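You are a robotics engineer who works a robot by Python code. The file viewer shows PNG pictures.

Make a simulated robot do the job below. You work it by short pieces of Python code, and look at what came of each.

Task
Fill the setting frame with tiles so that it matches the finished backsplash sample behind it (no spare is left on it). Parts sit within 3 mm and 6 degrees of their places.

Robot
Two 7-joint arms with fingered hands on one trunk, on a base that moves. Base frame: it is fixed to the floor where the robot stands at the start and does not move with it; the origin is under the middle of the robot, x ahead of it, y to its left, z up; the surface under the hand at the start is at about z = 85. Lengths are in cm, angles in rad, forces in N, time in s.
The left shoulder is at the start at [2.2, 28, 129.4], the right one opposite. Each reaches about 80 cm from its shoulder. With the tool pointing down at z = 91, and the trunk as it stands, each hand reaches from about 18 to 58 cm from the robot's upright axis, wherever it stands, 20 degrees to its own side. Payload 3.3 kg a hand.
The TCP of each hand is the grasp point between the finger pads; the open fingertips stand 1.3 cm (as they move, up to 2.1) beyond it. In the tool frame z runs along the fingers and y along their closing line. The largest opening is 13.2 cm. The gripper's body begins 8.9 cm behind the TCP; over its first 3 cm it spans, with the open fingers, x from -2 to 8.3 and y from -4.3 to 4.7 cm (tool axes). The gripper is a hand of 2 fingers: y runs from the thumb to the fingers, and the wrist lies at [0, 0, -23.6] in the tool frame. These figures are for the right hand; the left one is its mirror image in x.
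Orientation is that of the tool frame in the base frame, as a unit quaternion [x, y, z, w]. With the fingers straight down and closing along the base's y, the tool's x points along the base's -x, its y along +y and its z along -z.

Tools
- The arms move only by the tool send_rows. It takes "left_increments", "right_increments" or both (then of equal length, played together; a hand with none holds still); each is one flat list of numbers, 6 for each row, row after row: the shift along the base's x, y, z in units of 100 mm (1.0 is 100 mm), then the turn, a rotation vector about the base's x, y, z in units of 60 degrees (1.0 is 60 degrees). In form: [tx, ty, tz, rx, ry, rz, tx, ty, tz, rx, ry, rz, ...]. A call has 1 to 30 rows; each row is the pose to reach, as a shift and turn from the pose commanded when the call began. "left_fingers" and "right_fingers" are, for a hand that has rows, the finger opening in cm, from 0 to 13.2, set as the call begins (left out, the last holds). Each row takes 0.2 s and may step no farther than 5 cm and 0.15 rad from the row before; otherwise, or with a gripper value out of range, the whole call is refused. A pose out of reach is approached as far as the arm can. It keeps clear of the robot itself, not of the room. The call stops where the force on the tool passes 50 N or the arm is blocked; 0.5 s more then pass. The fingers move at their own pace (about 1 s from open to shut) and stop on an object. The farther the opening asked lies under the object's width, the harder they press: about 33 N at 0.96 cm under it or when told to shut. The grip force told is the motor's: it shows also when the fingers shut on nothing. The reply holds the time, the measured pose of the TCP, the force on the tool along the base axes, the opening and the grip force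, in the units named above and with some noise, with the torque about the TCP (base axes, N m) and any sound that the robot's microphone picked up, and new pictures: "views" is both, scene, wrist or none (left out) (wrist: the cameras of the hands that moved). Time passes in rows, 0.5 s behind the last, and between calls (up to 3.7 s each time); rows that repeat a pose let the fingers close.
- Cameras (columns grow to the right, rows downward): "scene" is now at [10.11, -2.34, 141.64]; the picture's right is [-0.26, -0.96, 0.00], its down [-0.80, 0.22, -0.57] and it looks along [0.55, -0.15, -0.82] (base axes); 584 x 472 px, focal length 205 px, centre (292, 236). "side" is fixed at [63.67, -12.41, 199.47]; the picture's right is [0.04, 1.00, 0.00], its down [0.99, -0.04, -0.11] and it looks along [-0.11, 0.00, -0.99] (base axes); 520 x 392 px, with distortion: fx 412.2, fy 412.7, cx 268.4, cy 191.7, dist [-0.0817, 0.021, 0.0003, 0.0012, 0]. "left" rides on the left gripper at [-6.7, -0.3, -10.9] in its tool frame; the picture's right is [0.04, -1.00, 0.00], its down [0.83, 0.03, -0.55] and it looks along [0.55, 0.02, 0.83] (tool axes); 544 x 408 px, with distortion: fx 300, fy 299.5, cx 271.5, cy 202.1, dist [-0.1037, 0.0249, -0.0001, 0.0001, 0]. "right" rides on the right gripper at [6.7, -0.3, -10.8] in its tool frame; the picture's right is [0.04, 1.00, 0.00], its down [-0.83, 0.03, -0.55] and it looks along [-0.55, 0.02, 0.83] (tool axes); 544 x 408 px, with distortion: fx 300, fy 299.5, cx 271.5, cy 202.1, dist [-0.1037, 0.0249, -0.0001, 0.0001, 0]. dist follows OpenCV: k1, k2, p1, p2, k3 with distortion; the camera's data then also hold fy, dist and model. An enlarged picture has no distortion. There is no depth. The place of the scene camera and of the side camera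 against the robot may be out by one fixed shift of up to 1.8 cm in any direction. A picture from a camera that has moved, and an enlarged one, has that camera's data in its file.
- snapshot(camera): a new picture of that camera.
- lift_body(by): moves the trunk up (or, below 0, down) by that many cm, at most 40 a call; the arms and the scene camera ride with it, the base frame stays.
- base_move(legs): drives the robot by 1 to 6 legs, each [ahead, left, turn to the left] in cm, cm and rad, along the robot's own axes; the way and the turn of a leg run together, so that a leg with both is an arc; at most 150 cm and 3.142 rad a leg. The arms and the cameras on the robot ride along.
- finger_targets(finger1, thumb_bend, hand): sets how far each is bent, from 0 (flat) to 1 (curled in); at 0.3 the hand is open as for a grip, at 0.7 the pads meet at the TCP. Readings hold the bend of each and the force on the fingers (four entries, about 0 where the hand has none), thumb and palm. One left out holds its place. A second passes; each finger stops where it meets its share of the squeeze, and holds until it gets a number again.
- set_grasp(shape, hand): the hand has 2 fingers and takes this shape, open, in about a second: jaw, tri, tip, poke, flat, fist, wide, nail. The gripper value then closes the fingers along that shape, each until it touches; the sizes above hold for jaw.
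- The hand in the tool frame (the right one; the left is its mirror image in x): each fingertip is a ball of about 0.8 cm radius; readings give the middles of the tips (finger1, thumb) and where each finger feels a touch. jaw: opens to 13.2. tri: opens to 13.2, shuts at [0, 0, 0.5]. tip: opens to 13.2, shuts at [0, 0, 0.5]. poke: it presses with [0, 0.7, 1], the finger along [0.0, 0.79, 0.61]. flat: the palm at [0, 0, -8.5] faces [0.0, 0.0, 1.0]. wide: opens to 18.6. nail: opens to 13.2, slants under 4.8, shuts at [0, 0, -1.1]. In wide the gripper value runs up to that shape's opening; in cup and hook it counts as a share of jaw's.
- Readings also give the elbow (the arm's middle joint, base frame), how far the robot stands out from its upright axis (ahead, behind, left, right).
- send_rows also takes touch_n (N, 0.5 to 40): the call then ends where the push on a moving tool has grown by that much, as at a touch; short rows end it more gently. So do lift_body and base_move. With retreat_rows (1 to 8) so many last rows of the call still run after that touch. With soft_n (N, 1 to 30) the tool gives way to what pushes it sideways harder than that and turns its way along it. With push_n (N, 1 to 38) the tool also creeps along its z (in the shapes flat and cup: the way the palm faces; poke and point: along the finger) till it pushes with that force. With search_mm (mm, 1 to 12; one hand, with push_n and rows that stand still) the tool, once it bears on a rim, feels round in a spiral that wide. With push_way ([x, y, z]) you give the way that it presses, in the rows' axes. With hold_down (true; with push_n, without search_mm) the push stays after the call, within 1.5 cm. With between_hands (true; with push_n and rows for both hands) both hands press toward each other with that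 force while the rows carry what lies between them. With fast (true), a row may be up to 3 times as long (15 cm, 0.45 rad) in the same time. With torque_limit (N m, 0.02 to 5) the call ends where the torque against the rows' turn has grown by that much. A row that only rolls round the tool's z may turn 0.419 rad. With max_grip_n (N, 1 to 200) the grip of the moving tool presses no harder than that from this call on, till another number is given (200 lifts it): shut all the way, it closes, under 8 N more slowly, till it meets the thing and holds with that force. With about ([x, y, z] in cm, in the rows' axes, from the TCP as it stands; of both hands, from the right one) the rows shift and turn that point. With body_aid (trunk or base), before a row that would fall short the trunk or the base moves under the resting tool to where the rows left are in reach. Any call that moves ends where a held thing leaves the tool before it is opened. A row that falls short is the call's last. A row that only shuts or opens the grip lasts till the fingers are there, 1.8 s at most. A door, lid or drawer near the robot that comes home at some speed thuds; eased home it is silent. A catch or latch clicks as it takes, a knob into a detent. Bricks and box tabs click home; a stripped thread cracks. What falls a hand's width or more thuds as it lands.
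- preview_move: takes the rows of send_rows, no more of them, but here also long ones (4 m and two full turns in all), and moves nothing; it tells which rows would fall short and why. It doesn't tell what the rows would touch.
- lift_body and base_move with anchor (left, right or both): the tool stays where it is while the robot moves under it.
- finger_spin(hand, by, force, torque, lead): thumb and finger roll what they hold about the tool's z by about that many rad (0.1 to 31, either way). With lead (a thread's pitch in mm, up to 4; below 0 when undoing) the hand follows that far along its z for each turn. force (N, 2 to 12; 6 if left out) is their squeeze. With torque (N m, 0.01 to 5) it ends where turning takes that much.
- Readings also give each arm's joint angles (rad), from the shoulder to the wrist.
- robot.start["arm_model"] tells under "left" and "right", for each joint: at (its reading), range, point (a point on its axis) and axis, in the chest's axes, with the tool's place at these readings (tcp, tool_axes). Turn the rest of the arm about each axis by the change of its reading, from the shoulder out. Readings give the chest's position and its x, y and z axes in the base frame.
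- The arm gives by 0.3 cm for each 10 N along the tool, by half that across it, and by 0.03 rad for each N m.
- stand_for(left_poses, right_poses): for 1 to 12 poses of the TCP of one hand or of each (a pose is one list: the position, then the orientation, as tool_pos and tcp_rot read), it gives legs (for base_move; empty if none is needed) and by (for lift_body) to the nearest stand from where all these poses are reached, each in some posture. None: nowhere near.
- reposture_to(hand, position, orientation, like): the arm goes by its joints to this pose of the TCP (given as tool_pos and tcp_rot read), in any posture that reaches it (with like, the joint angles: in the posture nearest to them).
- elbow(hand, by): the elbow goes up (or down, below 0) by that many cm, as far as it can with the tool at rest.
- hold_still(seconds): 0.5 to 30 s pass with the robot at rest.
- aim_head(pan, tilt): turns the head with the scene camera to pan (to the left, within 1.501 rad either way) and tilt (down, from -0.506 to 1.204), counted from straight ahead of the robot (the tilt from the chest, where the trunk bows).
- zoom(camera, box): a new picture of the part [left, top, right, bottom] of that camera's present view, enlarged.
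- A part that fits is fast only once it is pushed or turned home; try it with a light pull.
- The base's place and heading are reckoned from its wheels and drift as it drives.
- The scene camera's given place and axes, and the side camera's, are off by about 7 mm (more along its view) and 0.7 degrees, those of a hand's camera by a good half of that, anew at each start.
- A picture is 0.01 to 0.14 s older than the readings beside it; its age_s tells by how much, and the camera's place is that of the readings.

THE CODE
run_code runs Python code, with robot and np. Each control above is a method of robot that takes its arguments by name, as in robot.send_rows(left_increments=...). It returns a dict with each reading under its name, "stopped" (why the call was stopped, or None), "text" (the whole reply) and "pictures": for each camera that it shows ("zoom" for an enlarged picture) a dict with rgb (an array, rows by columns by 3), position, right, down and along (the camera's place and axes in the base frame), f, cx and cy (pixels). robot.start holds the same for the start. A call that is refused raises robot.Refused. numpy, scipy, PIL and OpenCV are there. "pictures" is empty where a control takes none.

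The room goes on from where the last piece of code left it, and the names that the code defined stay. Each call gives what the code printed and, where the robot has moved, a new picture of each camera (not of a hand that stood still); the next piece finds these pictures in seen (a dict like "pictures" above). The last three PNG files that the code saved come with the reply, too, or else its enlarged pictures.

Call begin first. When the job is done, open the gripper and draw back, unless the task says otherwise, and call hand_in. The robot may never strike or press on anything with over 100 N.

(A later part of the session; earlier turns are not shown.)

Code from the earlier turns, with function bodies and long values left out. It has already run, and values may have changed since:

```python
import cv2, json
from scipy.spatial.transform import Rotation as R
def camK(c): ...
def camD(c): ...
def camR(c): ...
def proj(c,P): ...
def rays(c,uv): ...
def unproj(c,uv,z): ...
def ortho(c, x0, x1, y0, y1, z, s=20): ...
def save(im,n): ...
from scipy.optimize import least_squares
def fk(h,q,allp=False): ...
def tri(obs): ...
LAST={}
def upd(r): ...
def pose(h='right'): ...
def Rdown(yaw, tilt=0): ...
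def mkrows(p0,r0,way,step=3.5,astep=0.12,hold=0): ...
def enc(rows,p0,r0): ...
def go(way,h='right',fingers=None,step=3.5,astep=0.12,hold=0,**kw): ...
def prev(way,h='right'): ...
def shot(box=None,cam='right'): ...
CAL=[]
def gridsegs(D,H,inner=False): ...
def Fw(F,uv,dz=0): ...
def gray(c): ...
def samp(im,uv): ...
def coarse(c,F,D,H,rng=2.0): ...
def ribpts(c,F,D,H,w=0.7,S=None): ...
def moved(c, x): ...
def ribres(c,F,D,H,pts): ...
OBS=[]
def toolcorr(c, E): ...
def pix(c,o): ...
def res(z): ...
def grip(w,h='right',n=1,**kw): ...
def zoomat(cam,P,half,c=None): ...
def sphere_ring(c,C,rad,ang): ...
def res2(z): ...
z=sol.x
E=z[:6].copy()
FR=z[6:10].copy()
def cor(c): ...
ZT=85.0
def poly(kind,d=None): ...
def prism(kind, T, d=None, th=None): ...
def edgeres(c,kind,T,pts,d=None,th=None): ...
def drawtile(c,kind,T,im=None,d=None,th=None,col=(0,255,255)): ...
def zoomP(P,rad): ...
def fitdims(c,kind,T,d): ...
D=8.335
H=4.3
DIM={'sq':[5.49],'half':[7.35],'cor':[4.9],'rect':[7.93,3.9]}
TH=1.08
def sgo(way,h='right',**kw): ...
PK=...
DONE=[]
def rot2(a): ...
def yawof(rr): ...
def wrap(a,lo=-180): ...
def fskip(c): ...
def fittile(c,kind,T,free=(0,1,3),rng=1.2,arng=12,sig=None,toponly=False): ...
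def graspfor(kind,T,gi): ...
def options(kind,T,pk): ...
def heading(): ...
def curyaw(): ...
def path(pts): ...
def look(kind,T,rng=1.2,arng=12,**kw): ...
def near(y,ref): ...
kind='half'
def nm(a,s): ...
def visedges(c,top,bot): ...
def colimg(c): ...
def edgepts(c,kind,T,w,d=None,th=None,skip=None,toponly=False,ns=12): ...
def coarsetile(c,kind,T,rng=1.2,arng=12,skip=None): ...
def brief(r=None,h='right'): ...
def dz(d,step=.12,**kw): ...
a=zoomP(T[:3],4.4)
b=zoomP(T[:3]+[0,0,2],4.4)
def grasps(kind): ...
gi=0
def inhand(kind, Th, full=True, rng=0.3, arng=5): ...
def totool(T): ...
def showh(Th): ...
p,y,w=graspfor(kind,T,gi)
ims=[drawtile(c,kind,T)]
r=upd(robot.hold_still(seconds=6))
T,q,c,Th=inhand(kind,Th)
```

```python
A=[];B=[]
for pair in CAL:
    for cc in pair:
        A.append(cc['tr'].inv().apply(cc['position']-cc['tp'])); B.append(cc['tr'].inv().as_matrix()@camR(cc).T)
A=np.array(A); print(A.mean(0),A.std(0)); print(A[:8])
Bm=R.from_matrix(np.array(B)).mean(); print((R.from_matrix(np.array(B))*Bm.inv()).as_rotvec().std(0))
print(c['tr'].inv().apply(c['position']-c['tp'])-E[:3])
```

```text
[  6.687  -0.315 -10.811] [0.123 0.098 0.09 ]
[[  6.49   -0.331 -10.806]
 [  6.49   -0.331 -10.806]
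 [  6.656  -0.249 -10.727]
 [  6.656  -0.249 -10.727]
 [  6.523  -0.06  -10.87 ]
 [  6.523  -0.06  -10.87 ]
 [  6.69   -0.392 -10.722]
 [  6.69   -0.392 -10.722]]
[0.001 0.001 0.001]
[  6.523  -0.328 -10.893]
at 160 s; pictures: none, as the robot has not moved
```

```python
MP=A.mean(0)+E[:3]; MR=R.from_rotvec(E[3:6])*Bm
def cor(c):
    d=dict(c); d['position']=c['tp']+c['tr'].apply(MP); M=(c['tr']*MR).as_matrix()
    d['right'],d['down'],d['along']=M[:,0],M[:,1],M[:,2]
    if 'dist' not in c: d=pix(d,(0.5,0.5+(c['rgb'].shape[0]-408)*0.13))
    return d
def pkpose(pk,F=None):
    F=FR if F is None else F
    _,_,u,v,a=PK[pk]; P=Fw(F,[u,v]); return np.array([P[0],P[1],F[2]+DZT,F[3]+np.radians(a)])
DZT=0.87  # tile top above rib mid-height (first guess)
def occl(c,P,tiles):
    # True where the view of points P is hidden by one of the tile prisms or a finger
    uv=proj(c,P); m=np.zeros(len(P),bool)
    for kind,T in tiles:
        V=proj(c,np.vstack(prism(kind,T)))
        if (V<-5000).any(): continue
        hull=cv2.convexHull(V.astype(np.float32)); mar=.3*c['f']/np.linalg.norm(T[:3]-c['position'])
        m|=np.array([cv2.pointPolygonTest(hull,(float(a),float(b)),True)>-mar for a,b in uv])
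    sk=fskip(c); m|=np.array([sk(c,p,None) for p in P]); return m
def fitframe(cs,F,tiles=(),rng=0,zsig=.1):
    F=np.array(F,float); Fp=F.copy(); tiles=list(tiles)
    if rng>0: F=coarse(cs[0],F,D,H,rng)
    for it in range(3):
        tl=tiles+[(PK[k][0],pkpose(k,F)) for k in DONE]; PT=[]
        for c in cs:
            pts=ribpts(c,F,D,H,w=.6)
            if len(pts): pts=pts[~occl(c,unproj(c,pts[:,1:3],F[2]),tl)]
            PT.append(pts)
        f=lambda F:np.concatenate([ribres(c,F,D,H,p) for c,p in zip(cs,PT) if len(p)]+[[(F[2]-Fp[2])*.1/zsig]])
        s=least_squares(f,F,loss='soft_l1',f_scale=.03); F=s.x
    return F,([len(p) for p in PT],round(float(np.median(np.abs(s.fun))),3))
def drawgrid(c,F,im=None):
    im=c['rgb'].copy() if im is None else im
    for a,b in gridsegs(D,H):
        t=np.linspace(0,1,9)[:,None]
        for u in proj(c,Fw(F,a*(1-t)+b*t)):
            if abs(u).max()<3000: cv2.circle(im,(int(round(u[0])),int(round(u[1]))),1,(255,0,255),-1)
    return im
def placepose(pk,Th,F=None):
    # tool xy, yaw (tool kept upright) and the tool z at which the tile would be seated
    G=pkpose(pk,F); ty=(Rdown(0)*Th[1]).as_euler('xyz')[2]; y=np.degrees(G[3]-ty)
    off=Rdown(y).apply(Th[0]); return G[:2]-off[:2],wrap(y,-100),G[2]-off[2]
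T,q,c,Th=inhand(kind,Th); showh(Th)
pk='hNR'; p,y,zs=placepose(pk,Th); print(p,y,zs)
p0=pose()[0]
r=sgo(path([([p0[0],p0[1],91],curyaw()),([*p,91],y),([*p,zs+2],y)]),step=2.5,hold=3); brief(r)
T,q,c,Th=inhand(kind,Th); showh(Th); print(q)
c2=cor(shot([100,0,444,258])); F,q=fitframe([c2],FR,[(kind,T)]); print(F-FR,q)
p,y,zs=placepose(pk,Th,F); print(p-pose()[0][:2],y-curyaw(),zs)
save(np.hstack([drawtile(c,kind,T)[:408],drawgrid(c2,F)[:408]]),'a.png')
```

```text
in hand [0.017 0.326 0.479] rot [ -0.1  -0.9 -90.3]
[ 44.642 -46.096] 90.07852351177416 87.56019065666817
pos [44.67, -46.21, 89.69] F [0.0, 1.1, -0.3] w 3.3 gf 6.3 ff [5.4, 0.1, 0.0, 0.0, 5.4, 0.1] tips [[0.0, 2.54, 0.53], [-0.01, -2.35, 0.45]] [[0.05, 1.87, 0.49], [0.15, -1.8, 0.49]]
in hand [0.025 0.322 0.442] rot [  0.   -1.  -90.3]
(42, 0.001)
[-0.074  0.115  0.078  0.003] ([42], 0.019)
[-0.094  0.218] 0.37937103947494677 87.6018187066696
at 165 s; pictures: scene, right, side, a.png
```

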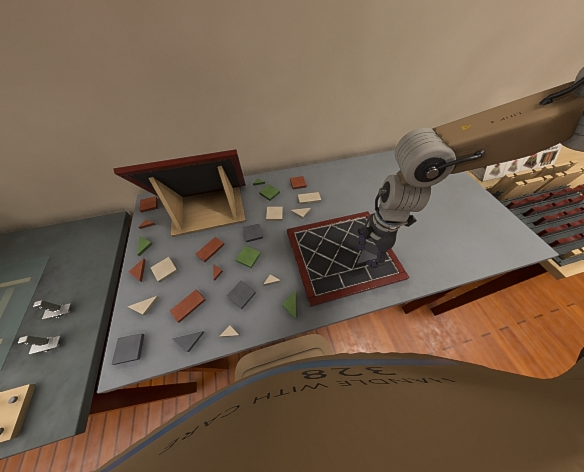

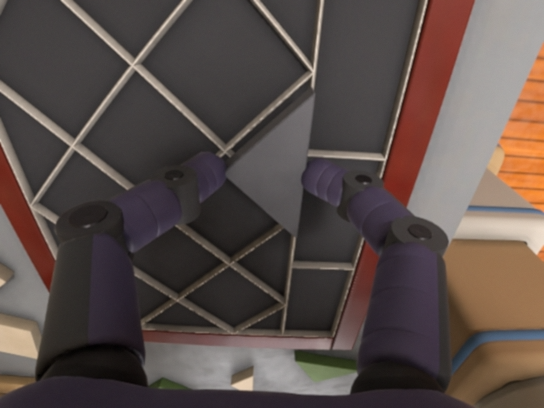

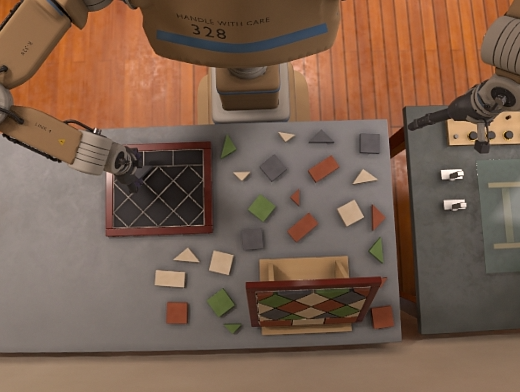

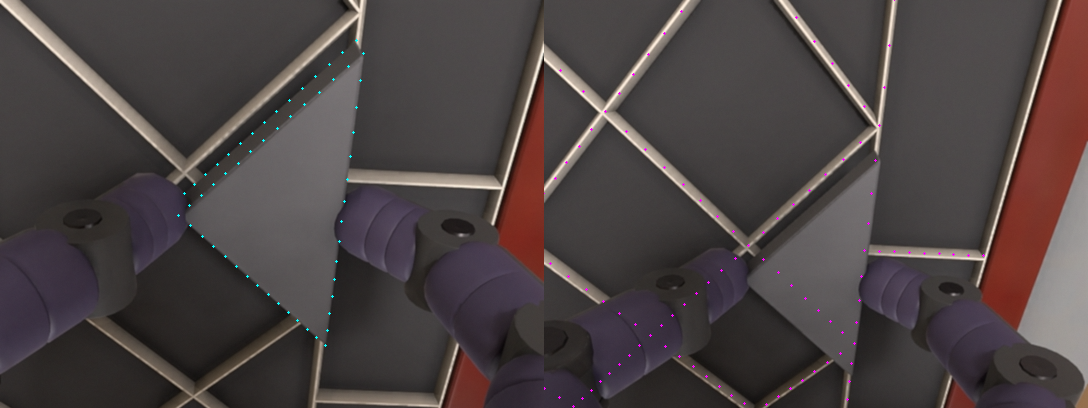

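```python
def align(kind,pk,Th,F,rng=0):
    T,q,c,Th=inhand(kind,Th)
    c2=cor(shot([100,0,444,258])); c3=cor(shot())
    F,q2=fitframe([c3,c2],F,[(kind,T)],rng=rng)
    p,y,zs=placepose(pk,Th,F); y=near(y,curyaw())
    print('align d',p-pose()[0][:2],'dyaw %.1f'%(y-curyaw()),'above %.2f'%(pose()[0][2]-zs),q,q2,'F',F); 
    return Th,F,p,y,zs,np.hstack([drawtile(c,kind,T)[:408],drawgrid(c2,F)[:408]])
r=go(path([([*p,zs+1.0],y)]),step=.4,hold=3)
Th,F,p,y,zs,im=align(kind,pk,Th,F)
r=go(path([([*p,zs+.8],y)]),step=.4,hold=3)
Th,F,p,y,zs,im=align(kind,pk,Th,F)
r=go(path([([*p,zs+.7],y),([*p,zs-.3],y)]),step=.07,touch_n=1.5); brief(r)
Th,F,p,y,zs,im=align(kind,pk,Th,F); showh(Th)
save(im,'a.png')
```

```text
align d [-0.038  0.121] dyaw -0.0 above 1.33 (43, 0.004) ([78, 33], 0.024) F [ 50.987 -41.852  86.298  -0.003]
align d [-0.058  0.526] dyaw 0.0 above 1.31 (42, 0.005) ([67, 23], 0.02) F [ 50.862 -41.876  86.171  -0.006]
STOP stopped in row 6 (right hand): the force on the tool changed by as much as was asked; the commanded pose now lies on the row's line, as far along as the tool got
pos [44.46, -45.55, 88.04] F [-0.2, -0.2, 0.9] w 3.21 gf 6.3 ff [6.3, 0.1, 0.1, 0.0, 6.5, 0.0] tips [[0.02, 2.39, 0.57], [0.1, -2.55, 0.52]] [[-0.03, 1.85, 0.62], [0.1, -2.05, 0.57]]
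align d [-0.14   0.901] dyaw 0.0 above 1.99 (42, 0.001) ([69, 23], 0.016) F [ 50.845 -41.813  86.332  -0.006]
in hand [ 1.294  0.116 -1.147] rot [ -0.3  -0.7 -90.7]
at 169 s; pictures: scene, right, side, a.png
```

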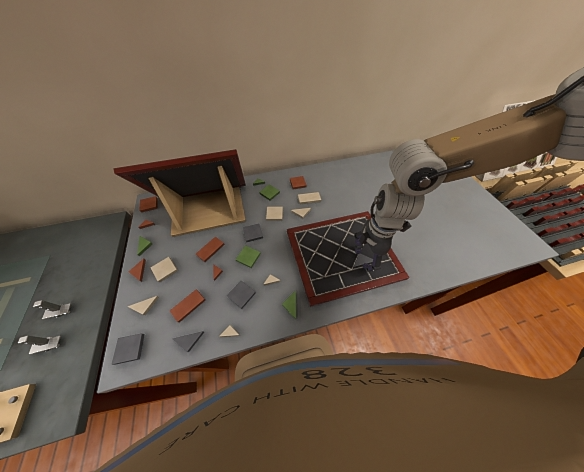

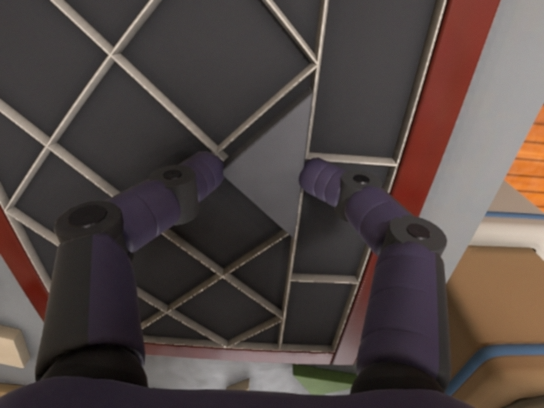

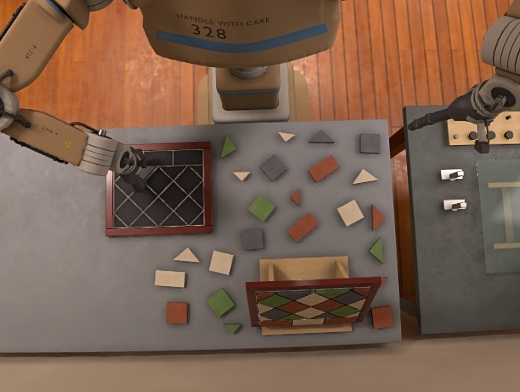

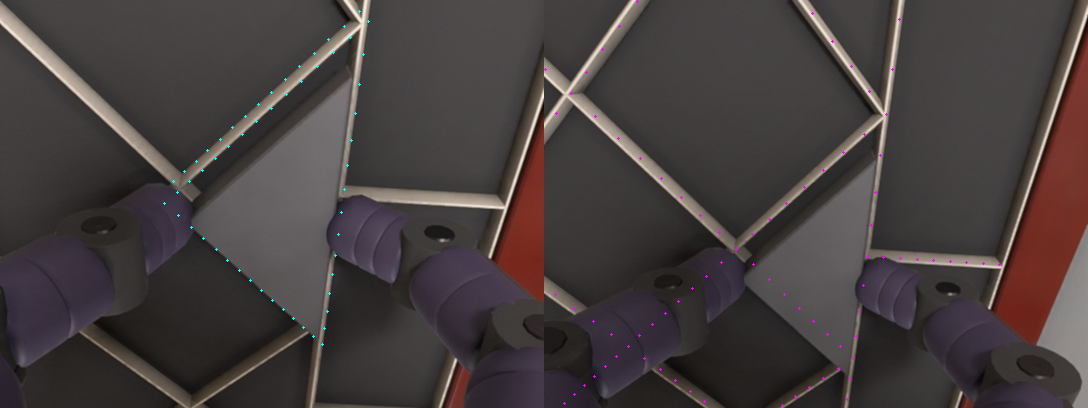

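```python
Th=(np.array([0.025,0.322,0.442]),R.from_quat([0,1,0,0]).inv()*R.from_euler('xyz',[0,-1,-90.3],degrees=True))
p0=pose()[0]; y0=curyaw()
r=sgo(path([([p0[0],p0[1],90.5],y0),([45,-63,90.5],y0)]),step=2.5,hold=3)
T,q,c,Th=inhand(kind,Th); showh(Th); print(q)
def toworld(Th):
    tp,tr=pose(); pw=tp+tr.apply(Th[0]); Rw=tr*Th[1]
    zz=Rw.apply([0,0,1]); tv=np.cross([0,0,1],zz); tv=tv/(np.linalg.norm(tv)+1e-12)*np.arccos(np.clip(zz[2],-1,1))
    return np.r_[pw,(R.from_rotvec(tv).inv()*Rw).as_rotvec()[2],tv[:2]]
def align(kind,pk,Th,F,rng=0):
    T=toworld(Th); c2=cor(shot([100,0,444,258])); c3=cor(shot())
    F,q2=fitframe([c3,c2],F,[(kind,T)],rng=rng)
    p,y,zs=placepose(pk,Th,F); y=near(y,curyaw())
    print('align d',p-pose()[0][:2],'dyaw %.1f'%(y-curyaw()),'above %.2f'%(pose()[0][2]-zs),q2,'F',F)
    return F,p,y,zs,drawgrid(c2,F,drawtile(c2,kind,T))[:408]
F=FR.copy(); p,y,zs=placepose(pk,Th,F)
r=sgo(path([([*p,90.5],y),([*p,zs+1.4],y)]),step=2.5,hold=3)
F,p,y,zs,im=align(kind,pk,Th,F)
r=go(path([([*p,zs+.8],y)]),step=.4,hold=3)
F,p,y,zs,im=align(kind,pk,Th,F)
r=go(path([([*p,zs+.7],y),([*p,zs-.3],y)]),step=.07,touch_n=1.5); brief(r)
F,p,y,zs,im2=align(kind,pk,Th,F)
save(np.hstack([drawtile(c,kind,T)[:408],im,im2]),'a.png')
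```

```text
in hand [0.013 0.205 0.498] rot [  0.1   0.  -90.6]
(44, 0.004)
align d [-0.103 -0.177] dyaw -0.0 above 1.40 ([83, 38], 0.023) F [ 50.87  -41.865  86.136  -0.005]
align d [-0.072  0.127] dyaw -0.1 above 0.78 ([77, 27], 0.019) F [ 50.967 -41.911  86.303  -0.006]
STOP stopped in row 11 (right hand): the force on the tool changed by as much as was asked; the commanded pose now lies on the row's line, as far along as the tool got
pos [44.42, -45.92, 87.76] F [-0.7, -1.7, 0.8] w 3.25 gf 6.3 ff [6.1, 0.0, 0.0, 0.0, 7.2, 0.1] tips [[0.02, 2.39, 0.57], [0.1, -2.55, 0.52]] [[-0.04, 1.78, 0.52], [0.04, -1.99, 0.59]]
align d [ 0.024 -0.072] dyaw 0.3 above 0.34 ([78, 29], 0.022) F [ 50.864 -41.865  86.056  -0.004]
at 177 s; pictures: scene, right, side, a.png
```

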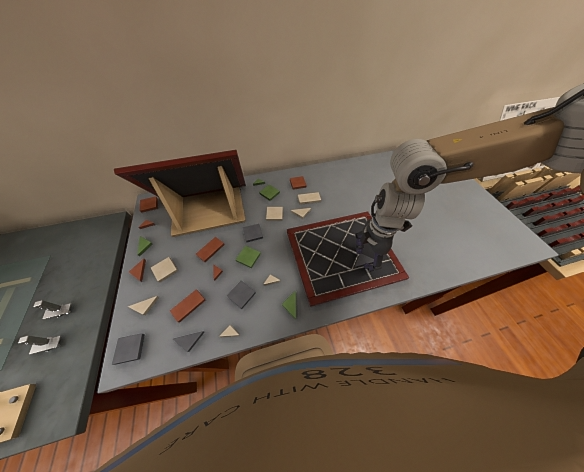

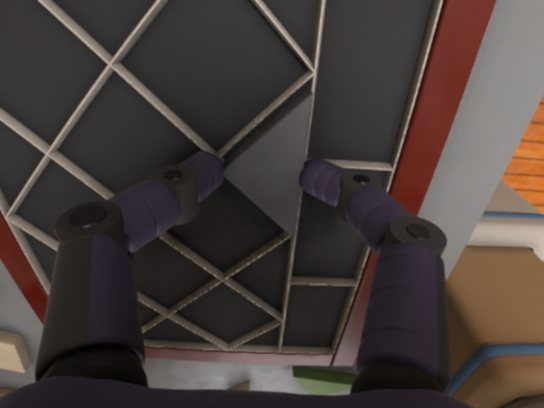

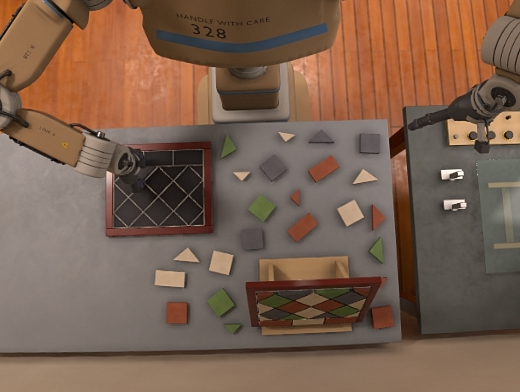

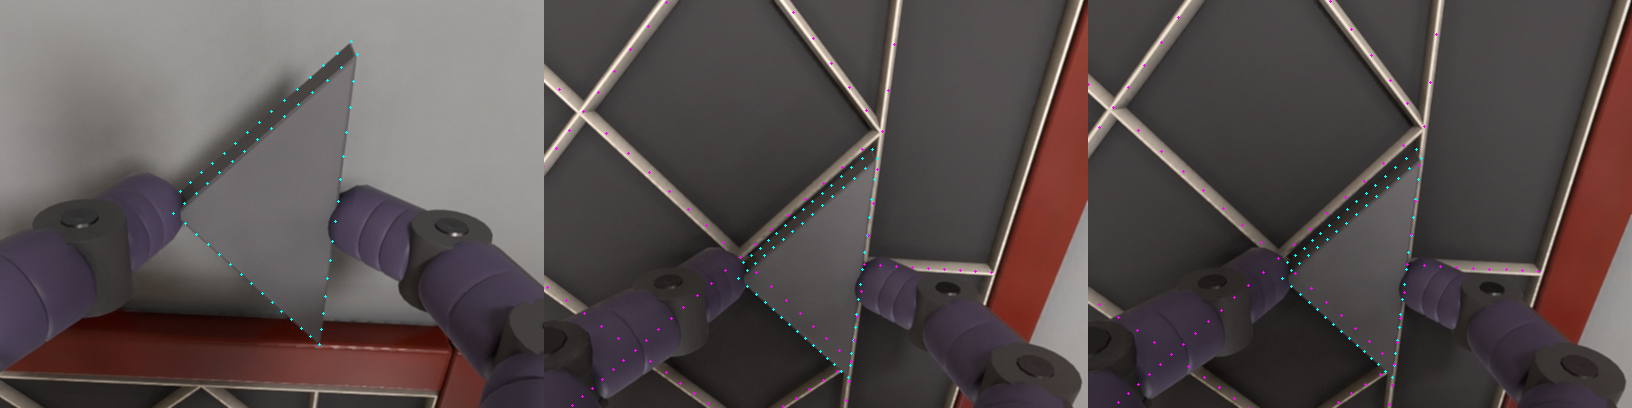

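```python
r=dz(.05,hold=0)
r=grip(w+.9,n=2); brief(r)
r=dz(3,step=.6,hold=2)
def check(pk,F,show=True):
    kind=PK[pk][0]; c2=cor(shot([100,0,444,258])); c3=cor(shot())
    F,q2=fitframe([c3,c2],F,[(kind,pkpose(pk,F))]); G=pkpose(pk,F)
    T,q,c=look(kind,np.r_[G,0,0],rng=0,free=range(6),sig=[.3,.3,.2,.1,.05,.05],toponly=True)
    print('check',pk,'d',T[:3]-G[:3],'yaw/tilt',np.degrees(T[3:]-[G[3],0,0]).round(1),q,q2)
    return F,np.hstack([c['rgb'][:408],drawtile(c,kind,G)[:408]])
F,im=check(pk,F); save(im,'a.png')
```

```text
pos [44.42, -45.91, 87.75] F [-0.5, -0.2, 0.4] w 4.64 gf 0.0 ff [0.3, 0.1, 0.0, 0.1, 0.0, 0.0] tips [[-0.01, 3.26, 0.48], [0.05, -3.09, 0.41]] [[0.13, 3.25, 1.45], None]
check hNR d [-0.014 -0.1    0.258] yaw/tilt [-0.1  0.2  1. ] (36, 0.004) ([89, 51], 0.01)
at 180 s; pictures: scene, right, side, a.png
```

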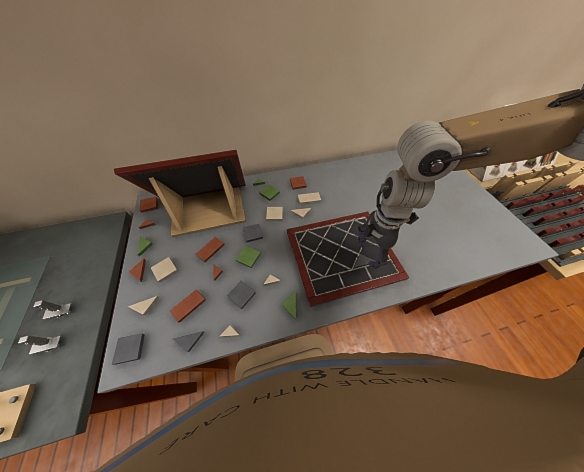

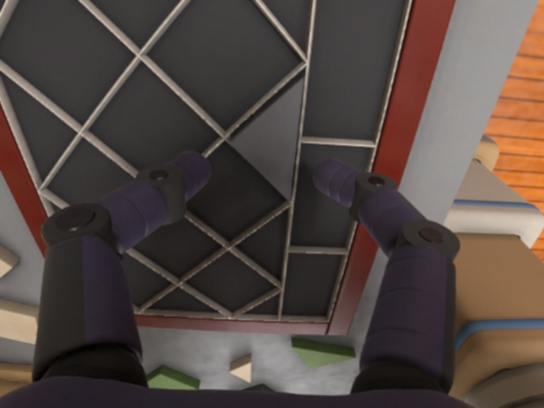

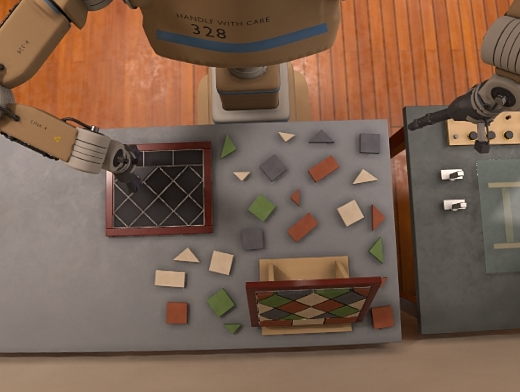

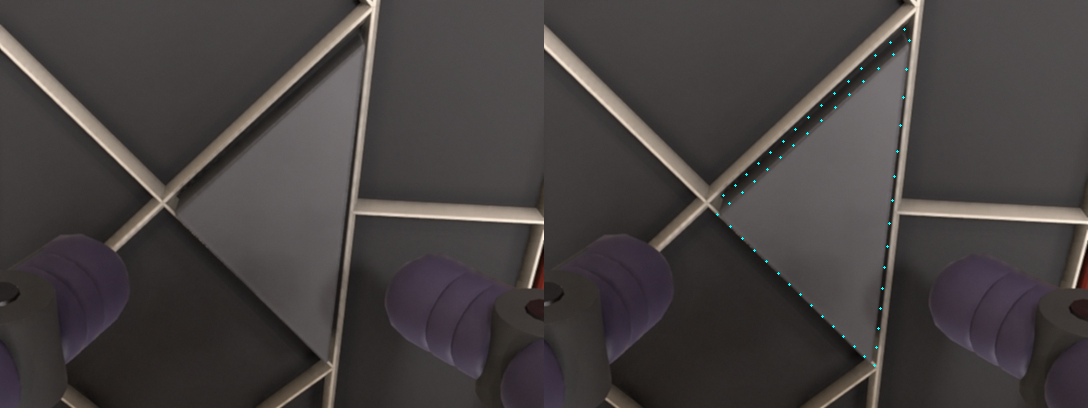

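```python
DONE.append('hNR')
G=pkpose('hNR',F); VW=[]; ims=[]
for yy,off in ((0,[1.5,0]),(-80,[0,-1.5]),(0,[-4,0]),(90,[0,-2])):
    r=sgo(path([([G[0]+off[0],G[1]+off[1],92],yy)]),hold=3,fingers=9)
    c2=cor(shot([100,0,444,258])); c3=cor(shot()); Fv,q2=fitframe([c3,c2],F)
    c=zoomP(pkpose('hNR',Fv)[:3]-[0,0,.4],4.2); VW.append((c,Fv,fskip(c))); print(Fv,q2)
    ims.append(drawtile(c,'half',pkpose('hNR',Fv))[:408])
save(np.vstack([np.hstack(ims[:2]),np.hstack(ims[2:])]),'a.png')
```

```text
[ 50.886 -41.916  86.194  -0.004] ([110, 74], 0.013)
[ 50.826 -41.784  86.18   -0.006] ([74, 52], 0.021)
[ 50.916 -41.949  86.253  -0.005] ([95, 52], 0.01)
[ 50.882 -41.781  86.124  -0.004] ([111, 62], 0.009)
at 194 s; pictures: scene, right, side, a.png
```

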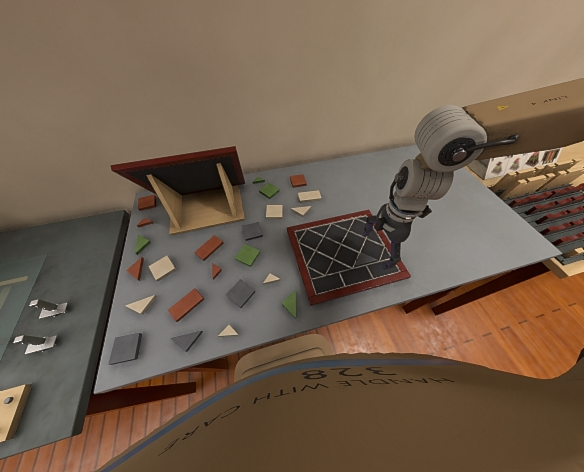

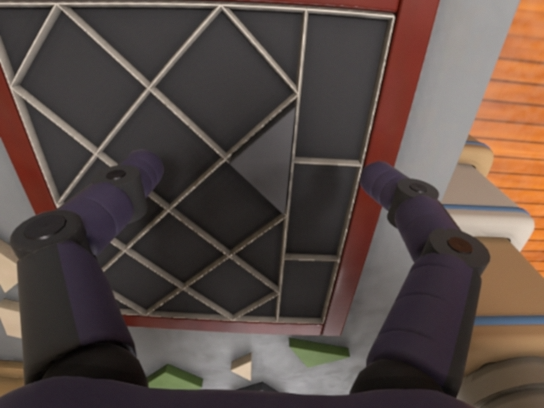

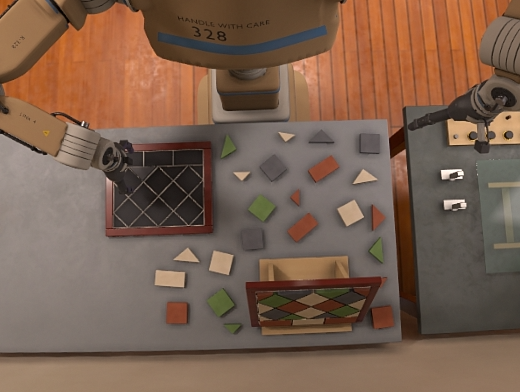

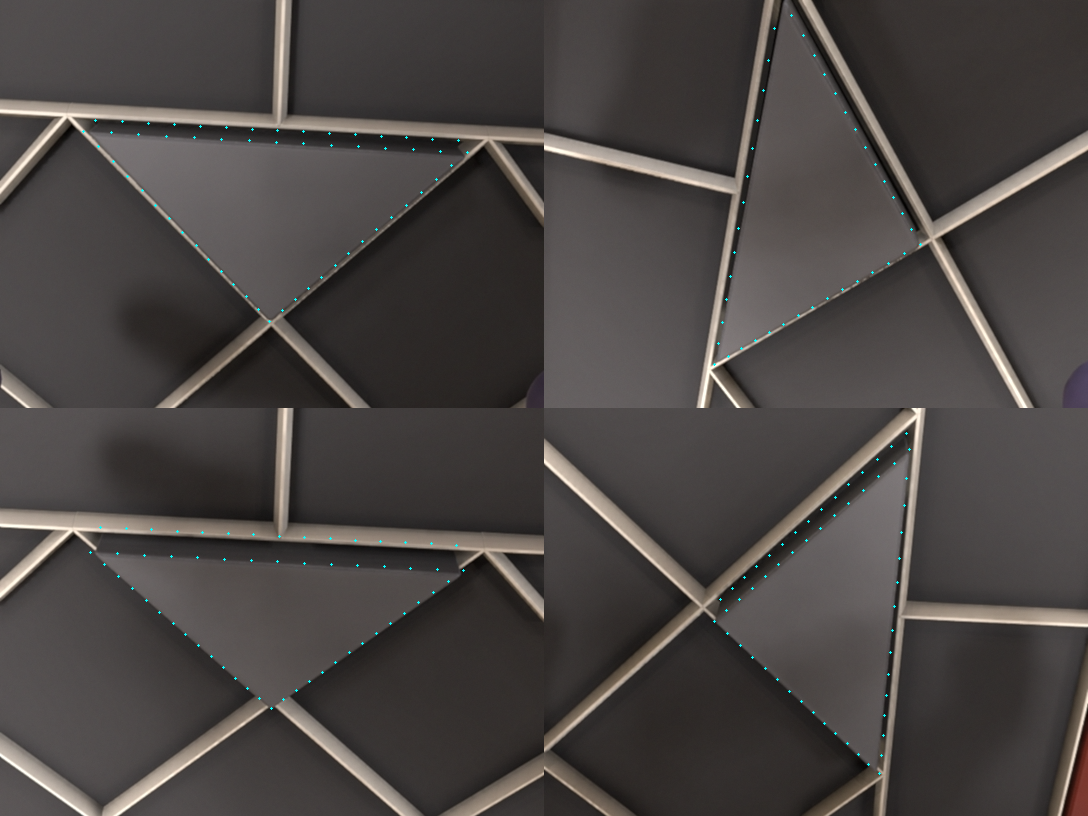

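```python
FR=np.array([50.88,-41.86,86.19,-.0045]); F=FR.copy()
def px(P): P=np.array(P,float); return np.c_[100-P[:,1]/10-.1,30-P[:,0]/10+.35]
def triT(h1,h2,ap,kind):
    a,b,c_=px([h1,h2,ap]); m=(a+b)/2; d=b-a; n=np.array([-d[1],d[0]])/np.linalg.norm(d); n*=np.sign(n@(c_-m))
    return np.r_[m+n*(-poly(kind)[1,0]),ZT+TH,np.arctan2(n[1],n[0])]
def quadT(C):
    C=px(C); d=(C[1]-C[0]+C[2]-C[3]); return np.r_[C.mean(0),ZT+TH,np.arctan2(d[1],d[0])-np.pi/2]
TL={'greenH_A':('half',triT((551,591),(531,659),(507,620),'half')),
'greenH_B':('half',triT((115,283),(116,354),(151,317),'half')),
'grayH_B':('half',triT((229,625),(301,627),(264,663),'half')),
'creamH_A':('half',triT((113,515),(184,505),(152,547),'half')),
'creamH_B':('half',triT((617,306),(689,315),(649,347),'half')),
'creamC_A':('cor',np.array([45.998,-18.686,ZT+TH,-.017])),
'creamC_B':('cor',triT((338,653),(386,662),(366,632),'cor')),
'redC_A':('cor',triT((335,448),(337,496),(360,472),'cor')),
'grayS_A':('sq',quadT([(410,519),(441,565),(400,597),(366,551)])),
'grayS_B':('sq',quadT([(103,588),(158,591),(155,648),(97,646)])),
'grayS_C':('sq',quadT([(441,334),(497,333),(498,390),(441,391)])),
'greenS_A':('sq',np.array([55.129,-13.55,ZT+TH,.852])),
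'greenS_B':('sq',quadT([(568,157),(599,201),(556,233),(524,187)])),
'creamS_A':('sq',quadT([(210,388),(232,436),(183,461),(158,412)])),
'creamS_B':('sq',quadT([(539,269),(592,281),(577,336),(522,324)])),
'redS_A':('sq',quadT([(655,142),(711,143),(710,201),(653,199)])),
'redS_B':('sq',quadT([(94,110),(150,107),(152,163),(96,167)])),
'redR_A':('rect',quadT([(219,554),(290,514),(307,549),(240,588)])),
'redR_B':('rect',quadT([(288,397),(349,351),(372,382),(311,429)])),
'creamR':('rect',quadT([(660,238),(743,241),(739,290),(657,284)]))}
for k,v in TL.items(): print(k,v[1][:2].round(1),round(np.degrees(v[1][3])))
def tileT(name):
    # follow the odometry drift seen at the frame
    T=TL[name][1].copy(); a=F[3]-FR[3]; T[:2]=F[:2]+rot2(a)@(T[:2]-FR[:2]); T[3]+=a; return T
def wy(y): return wrap(y,heading()-100)
IM=[]
def pick(kind,T,gi,zt=91,rng=1.2,marg=1.0,force=6,yaw=None):
    p,y,w=graspfor(kind,T,gi); y=wy(y) if yaw is None else near(y,yaw); p0=pose()[0]; zz=max(zt,min(p0[2],96))
    sgo(path([([p0[0],p0[1],max(p0[2],zt)],curyaw()),([*p,zz],y),([*p,91],y)]),fingers=min(13,w+3.5),hold=3)
    T1,q,c=look(kind,T,rng=rng); print('hover fit',T1,q)
    if q[0]<24 or q[1]>.03: IM.append(drawtile(c,kind,T1)[:408]); raise RuntimeError('poor fit')
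    p,y1,w=graspfor(kind,T1,gi); y=near(y1,y)
    sgo(path([([*p,88.2],y)]),hold=3,fingers=w+marg,step=1.5)
    T2,q,c=look(kind,T1,rng=.3,arng=2.5,free=(0,1,2,3),sig=[9,9,.1,9]); print('low fit',T2,q); IM.append(drawtile(c,kind,T2)[:408])
    if q[0]<18 or q[1]>.03 or np.linalg.norm(T2[:2]-T1[:2])>.45: raise RuntimeError('poor low fit')
    p,y1,w=graspfor(kind,T2,gi); y=near(y1,y)
    go(path([([*p,87.9],y),([*p,T2[2]+.9],y)]),step=.4,hold=1)
    p0,r0=pose(); r=robot.send_rows(right_increments=[v for i in range(1,15) for v in(0,0,-.008*i,0,0,0)],touch_n=2); upd(r)
    zt_=pose()[0][2]; print('touch z',zt_,bool(r['stopped']))
    if not r['stopped'] or zt_>T2[2]+.75: rel(0,0,2); raise RuntimeError('odd touch')
    Th=totool(T2); Th=(np.array([Th[0][0],Th[0][1],.45]),Th[1])
    r=grip(0,n=3,max_grip_n=force); print('width',r['right_gripper_width'],'exp',round(w-.33,2),r['right_finger forces'],r.get('right_touch'))
    r=rel(0,0,1,n=4,hold=0)
    if not r['stopped']: r=rel(0,0,2.5,n=3,hold=2)
    if r['stopped'] or abs(r['right_gripper_width']-(w-.33))>.45: raise RuntimeError('grip lost? %s %s'%(r['stopped'],r['right_gripper_width']))
    T3,q,c,Th=inhand(kind,Th,rng=.4); showh(Th); print(q); IM.append(drawtile(c,kind,T3)[:408])
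    if q[0]<18 or q[1]>.03 or abs(Th[0][2]-.45)>.3 or np.abs(T3[4:]).max()>.08: raise RuntimeError('odd hold')
    return Th
def rel(x,y,z,n=4,hold=2,**kw):
    rows=[[x*i/n/10,y*i/n/10,z*i/n/10,0,0,0] for i in range(1,n+1)]; rows+=[rows[-1]]*hold
    return upd(robot.send_rows(right_increments=[float(v) for a in rows for v in a],**kw))
def setdown(kind,pk,Th,w,turn=0,h0=.4,rng=0,yaw=None,release=True):
    global F
    Tq=(Th[0],Th[1]*R.from_euler('z',turn,degrees=True))
    p,y,zs=placepose(pk,Tq,F); y=wy(y) if yaw is None else near(y,yaw); p0=pose()[0]; zz=max(91.5,min(p0[2],96))
    sgo(path([([p0[0],p0[1],max(p0[2],91.5)],curyaw()),([*p,zz],y),([*p,zs+h0+2],y)]),step=2.5,hold=3)
    Fv,p,y,zs,im=align(kind,pk,Tq,F,rng=rng)
    if np.linalg.norm(Fv[:2]-F[:2])>rng+.5: IM.append(im); raise RuntimeError('frame fit jumped')
    F=Fv
    for att in range(3):
        go(path([([*p,zs+h0+.5],y)]),step=.4,hold=3)
        Fv,p,y,zs,im=align(kind,pk,Tq,F)
        go(path([([*p,zs+h0+.35],y),([*p,zs-.3],y)]),step=.07,touch_n=1.5)
        Fv,p,y,zs,im=align(kind,pk,Tq,F); err=np.linalg.norm(p-pose()[0][:2]); ab=pose()[0][2]-zs
        if err<.12 and abs(y-curyaw())<1.2 and ab<h0+.3: break
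        rel(0,0,.5)
    else: IM.append(im); raise RuntimeError('not aligned')
    IM.append(im); brief()
    if release: letgo(kind,pk,w)
def letgo(kind,pk,w):
    rel(0,0,.06,n=1,hold=0); grip(w+.9,n=2); rel(0,0,3.5,n=5,right_fingers=w+.9); grip(min(13,w+4),n=2)
    _,im=check(pk,F); IM.append(im[:,544:]); DONE.append(pk)
def flush():
    global IM
    if IM:
        ims=IM+[np.zeros_like(IM[0])]*(len(IM)%2 if len(IM)>1 else 0)
        save(np.vstack([np.hstack(ims[i:i+2]) for i in range(0,len(ims),2)]),'a.png')
    IM=[]
for n,pk in (('greenH_A','hNL'),('greenH_A','hFR'),('greenH_B','hNL'),('greenH_B','hFR'),('creamC_A','cNR'),('creamC_A','cNL'),('creamC_B','cNR'),('creamC_B','cNL')):
    print(n,pk); options(*TL[n],pk)
```

```text
greenH_A [ 37.8 -22.3] 74
greenH_B [68.1 17.3] -89
grayH_B [35.8  3.9] 178
creamH_A [47.4 15.3] -172
creamH_B [ 67.3 -34.8] 173
creamC_A [ 46.  -18.7] -1
creamC_B [35.1 -6. ] -11
redC_A [52.7 -4.3] -88
grayS_A [ 44.1 -10.1] -235
grayS_B [38.1 17.5] -183
grayS_C [ 63.7 -16.6] -179
greenS_A [ 55.1 -13.6] 49
greenS_B [ 80.4 -25.8] -235
creamS_A [57.5 10.8] -244
creamS_B [ 69.6 -25.4] -193
redS_A [ 82.8 -37.9] -182
redS_B [86.2 18. ] -176
redR_A [44.8  4. ] -150
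redR_B [60.9 -2.7] -143
creamR [ 73.6 -39.6] -183
greenH_A hNL
0 pick yaw 164 place yaw 90 w 3.64
1 pick yaw -16 place yaw -90 w 3.64
greenH_A hFR
0 pick yaw 164 place yaw -90 w 3.64
1 pick yaw -16 place yaw 90 w 3.64
greenH_B hNL
0 pick yaw 1 place yaw 90 w 3.64
1 pick yaw 181 place yaw -90 w 3.64
greenH_B hFR
0 pick yaw 1 place yaw -90 w 3.64
1 pick yaw 181 place yaw 90 w 3.64
creamC_A cNR
0 pick yaw 89 place yaw -45 w 2.41
1 pick yaw -91 place yaw 135 w 2.41
creamC_A cNL
0 pick yaw 89 place yaw 225 w 2.41
1 pick yaw -91 place yaw 45 w 2.41
creamC_B cNR
0 pick yaw 79 place yaw -45 w 2.41
1 pick yaw 259 place yaw 135 w 2.41
creamC_B cNL
0 pick yaw 79 place yaw 225 w 2.41
1 pick yaw 259 place yaw 45 w 2.41
at 194 s; pictures: none, as the robot has not moved
```

```python
def do(name,pk,gi,turn=0,h0=.4,**kw):
    global Th
    kind=TL[name][0]
    try:
        Th=pick(kind,tileT(name),gi,**kw); setdown(kind,pk,Th,grasps(kind)[gi][2],turn=turn,h0=h0); TL.pop(name)
    finally: flush()
do('greenH_A','hFR',1)
```

```text
hover fit [ 37.986 -22.087  86.08    1.297] (48, 0.009)
low fit [ 37.964 -21.983  85.965   1.297] (48, 0.002)
touch z 86.49 True
width 3.24 exp 3.3 [5.9, 0.0, 0.0, 0.0, 6.9, 0.0] [[0.17, 2.02, 0.52], [0.01, -1.83, 0.62]]
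in hand [ 0.059 -0.266  0.49 ] rot [-0.8  0.1 90.4]
(44, 0.003)
align d [ 0.092 -0.011] dyaw 0.0 above 2.30 ([70, 39], 0.009) F [ 50.904 -41.77   86.181  -0.004]
align d [-0.041  0.014] dyaw 0.1 above 0.76 ([65, 29], 0.017) F [ 50.924 -41.815  86.24   -0.002]
STOP stopped in row 10 (right hand): the force on the tool changed by as much as was asked; the commanded pose now lies on the row's line, as far along as the tool got
align d [-0.028 -0.029] dyaw 0.2 above 0.33 ([66, 25], 0.019) F [ 50.965 -41.872  86.275  -0.002]
pos [57.33, -45.96, 87.96] F [0.1, -1.2, 0.6] w 3.24 gf 3.1 ff [3.9, 0.0, 0.0, 0.0, 3.7, 0.0] tips [[0.0, 2.58, 0.47], [0.06, -2.38, 0.48]] 
check hFR d [ 0.099 -0.194  0.516] yaw/tilt [-0.1  0.4 -0.2] (36, 0.002) ([87, 42], 0.012)
at 219 s; pictures: scene, right, side, a.png
```

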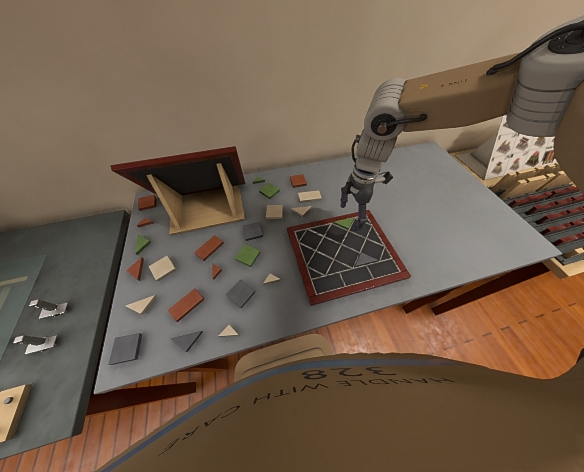

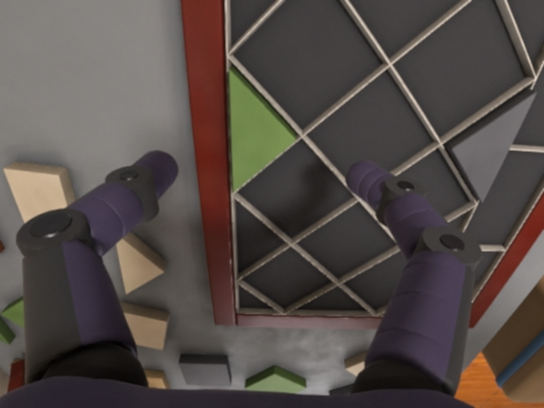

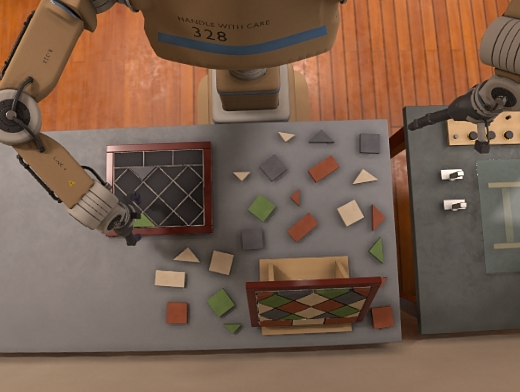

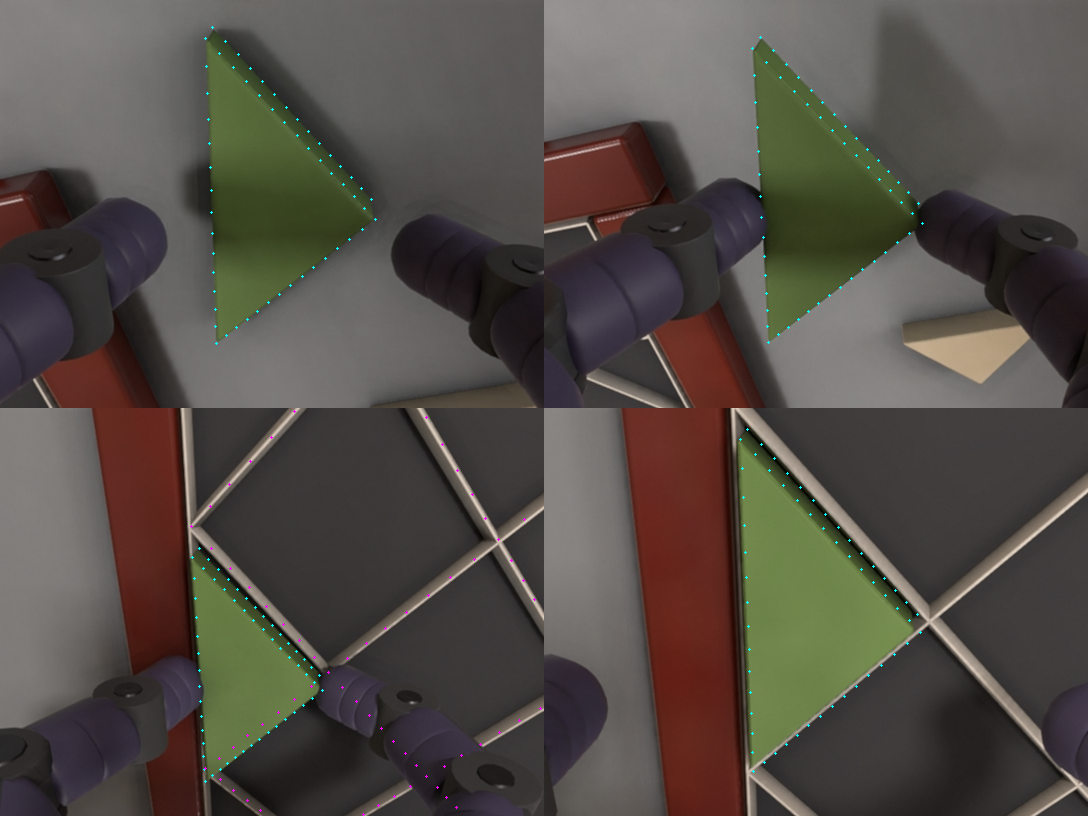

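```python
def shoulder():
    return np.array(LAST['chest position'])+np.array(LAST['chest axes']).T@np.array([1.52,-27.97,0.11])
def ycen(p):
    s=shoulder(); az=wrap(np.degrees(np.arctan2(p[1]-s[1],p[0]-s[0]))-heading()); return heading()+75+1.2*az
import inspect
def wy2(y,p): return near(y,ycen(p))
def do(name,pk,gi,turn=0,h0=.4,**kw):
    global Th
    kind=TL[name][0]; T=tileT(name)
    try:
        p,y,w=graspfor(kind,T,gi); Th=pick(kind,T,gi,yaw=wy2(y,p),**kw); put(name,pk,gi,turn,h0)
    finally: flush()
def put(name,pk,gi,turn=0,h0=.4,rng=0,**kw):
    kind=TL[name][0]
    p,y,zs=placepose(pk,(Th[0],Th[1]*R.from_euler('z',turn,degrees=True)),F)
    setdown(kind,pk,Th,grasps(kind)[gi][2],turn=turn,h0=h0,rng=rng,yaw=wy2(y,p),**kw); TL.pop(name)
def check(pk,F,show=True):
    kind=PK[pk][0]; c2=cor(shot([100,0,444,258])); c3=cor(shot())
    F,q2=fitframe([c3,c2],F,[(kind,pkpose(pk,F))]); G=pkpose(pk,F)
    T,q,c=look(kind,G,rng=0,toponly=True)
    print('check',pk,'d',T[:2]-G[:2],'yaw',np.degrees(T[3]-G[3]).round(1),q,q2)
    return F,np.hstack([c['rgb'][:408],drawtile(c,kind,G)[:408]])
do('creamC_A','cNR',0)
```

```text
hover fit [ 46.023 -18.687  86.08   -0.016] (48, 0.006)
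low fit [ 46.124 -18.715  85.982  -0.012] (48, 0.005)
touch z 86.48 True
width 2.11 exp 2.08 [4.3, 0.1, 0.0, 0.0, 5.3, 0.0] [[-0.04, 1.3, 0.49], [0.05, -1.4, 0.61]]
in hand [0.011 0.239 0.432] rot [  0.5   0.5 -91.1]
(41, 0.002)
align d [-0.392 -0.179] dyaw -0.1 above 2.25 ([28, 16], 0.011) F [ 50.839 -41.925  86.197  -0.005]
align d [0.081 0.007] dyaw 0.3 above 0.97 ([24, 10], 0.014) F [ 50.81  -41.897  86.303  -0.005]
STOP stopped in row 11 (right hand): the force on the tool changed by as much as was asked; the commanded pose now lies on the row's line, as far along as the tool got
align d [ 0.12  -0.079] dyaw 0.0 above 0.42 ([23, 9], 0.018) F [ 50.798 -41.874  86.195  -0.002]
align d [-0.009 -0.105] dyaw -0.1 above 0.94 ([24, 11], 0.017) F [ 50.797 -41.872  86.162  -0.004]
STOP stopped in row 9 (right hand): the force on the tool changed by as much as was asked; the commanded pose now lies on the row's line, as far along as the tool got
align d [ 0.042 -0.046] dyaw 0.2 above 0.41 ([22, 9], 0.015) F [ 50.709 -41.905  86.186   0.001]
pos [43.41, -53.33, 87.9] F [-0.4, -0.4, 1.6] w 2.01 gf 6.0 ff [5.5, 0.0, 0.1, 0.1, 6.5, 0.1] tips [[0.04, 1.85, 0.53], [0.01, -1.81, 0.57]] 
check cNR d [ 0.036 -0.   ] yaw -0.2 (36, 0.003) ([35, 18], 0.008)
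at 249 s; pictures: scene, right, side, a.png
```

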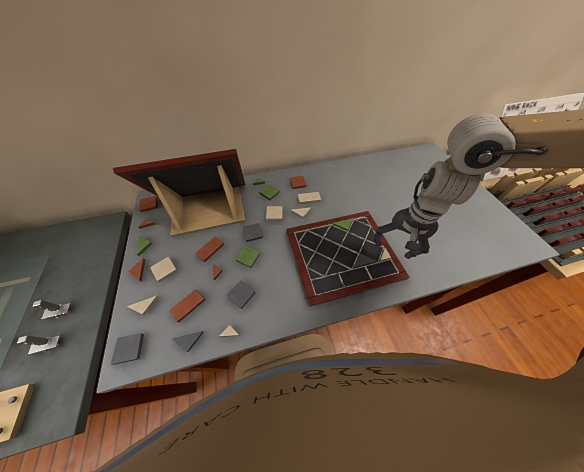

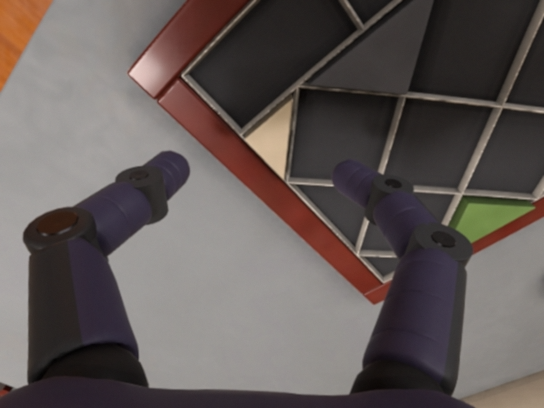

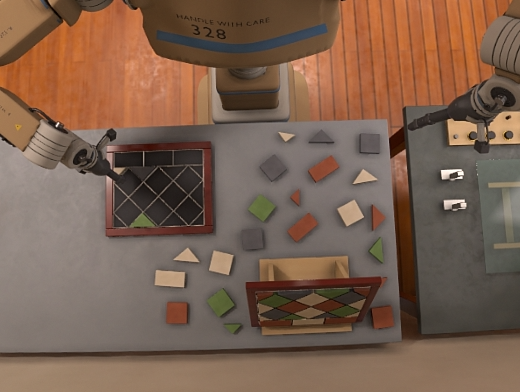

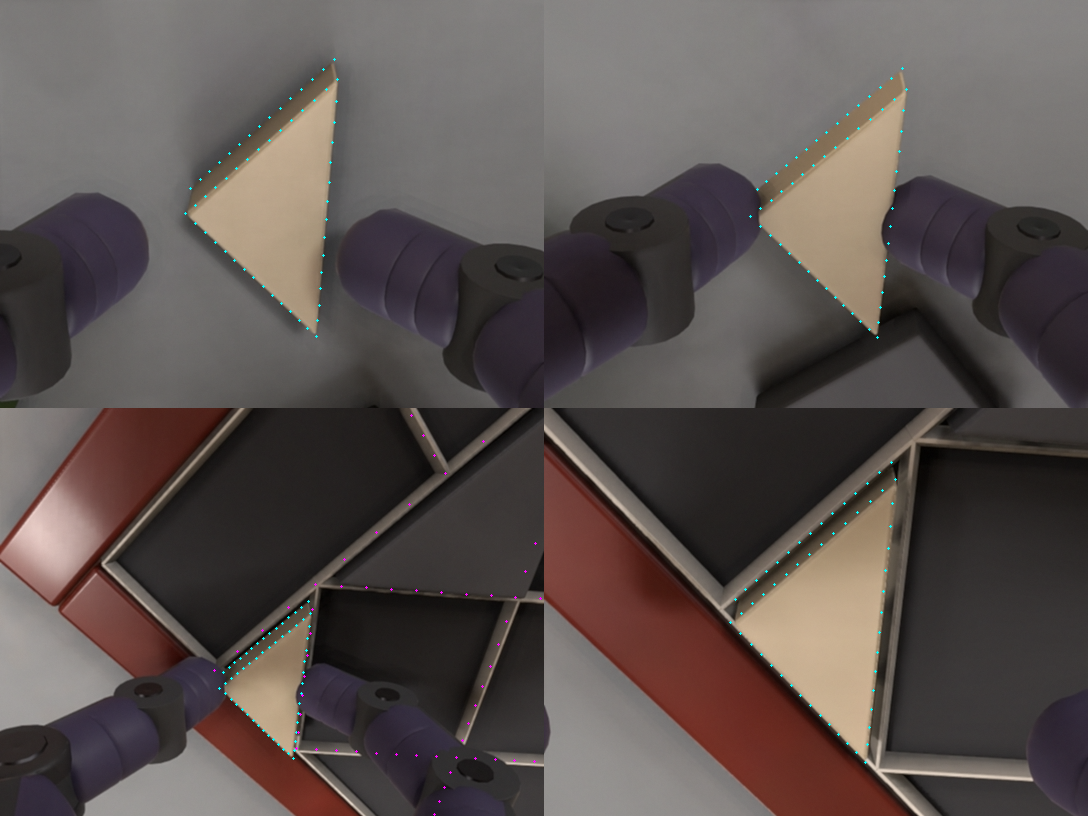

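```python
_poly=poly
def poly(kind,d=None):
    if kind=='frame':
        d=DIM['frame'] if d is None else d; return np.array([[d[0],d[2]],[-d[1],d[2]],[-d[1],-d[2]],[d[0],-d[2]]])
    return _poly(kind,d)
Fc=z[6:10].copy(); x=np.array([10.5,14.8,14.7,.3]); 
views=[]
for pair,(pts,pz,xx) in zip(CAL,OBS):
    xx=least_squares(lambda x:ribres(moved(pair[0],x),Fc,D,H,pts),xx,loss='soft_l1',f_scale=.03).x
    cc=moved(pair[0],xx); cc.pop('_c',None); views.append(cc)
tips0=LAST['right_fingertips']; LAST['right_fingertips']=[[0,7.4,.5],[0,-7.4,.5]]
fT=lambda x:np.array([Fc[0],Fc[1],Fc[2]+x[3],Fc[3]])
for w in (7,5,3,2.5):
    PT=[edgepts(c,'frame',fT(x),w,x[:3],Fc[2]+x[3]-ZT,skip=fskip(c),ns=30) for c in views]
    s=least_squares(lambda x:np.concatenate([edgeres(c,'frame',fT(x),p,x[:3],Fc[2]+x[3]-ZT) for c,p in zip(views,PT) if len(p)]),x,loss='soft_l1',f_scale=.02); x=s.x
    print(x,len(s.fun),np.median(abs(s.fun)))
LAST['right_fingertips']=tips0
DIM['frame']=list(x[:3]); DZB=x[3]
save(np.hstack([drawtile(views[i],'frame',fT(x),th=Fc[2]+x[3]-ZT) for i in (1,6)]),'a.png')
```

```text
[10.52  14.862 14.646  0.052] 1203 0.016907541305970566
[10.517 14.861 14.645  0.055] 1231 0.017271419564697934
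[10.518 14.861 14.645  0.055] 1234 0.017095088729634656
[10.518 14.86  14.645  0.054] 1234 0.017017161439710733
at 249 s; pictures: a.png
```

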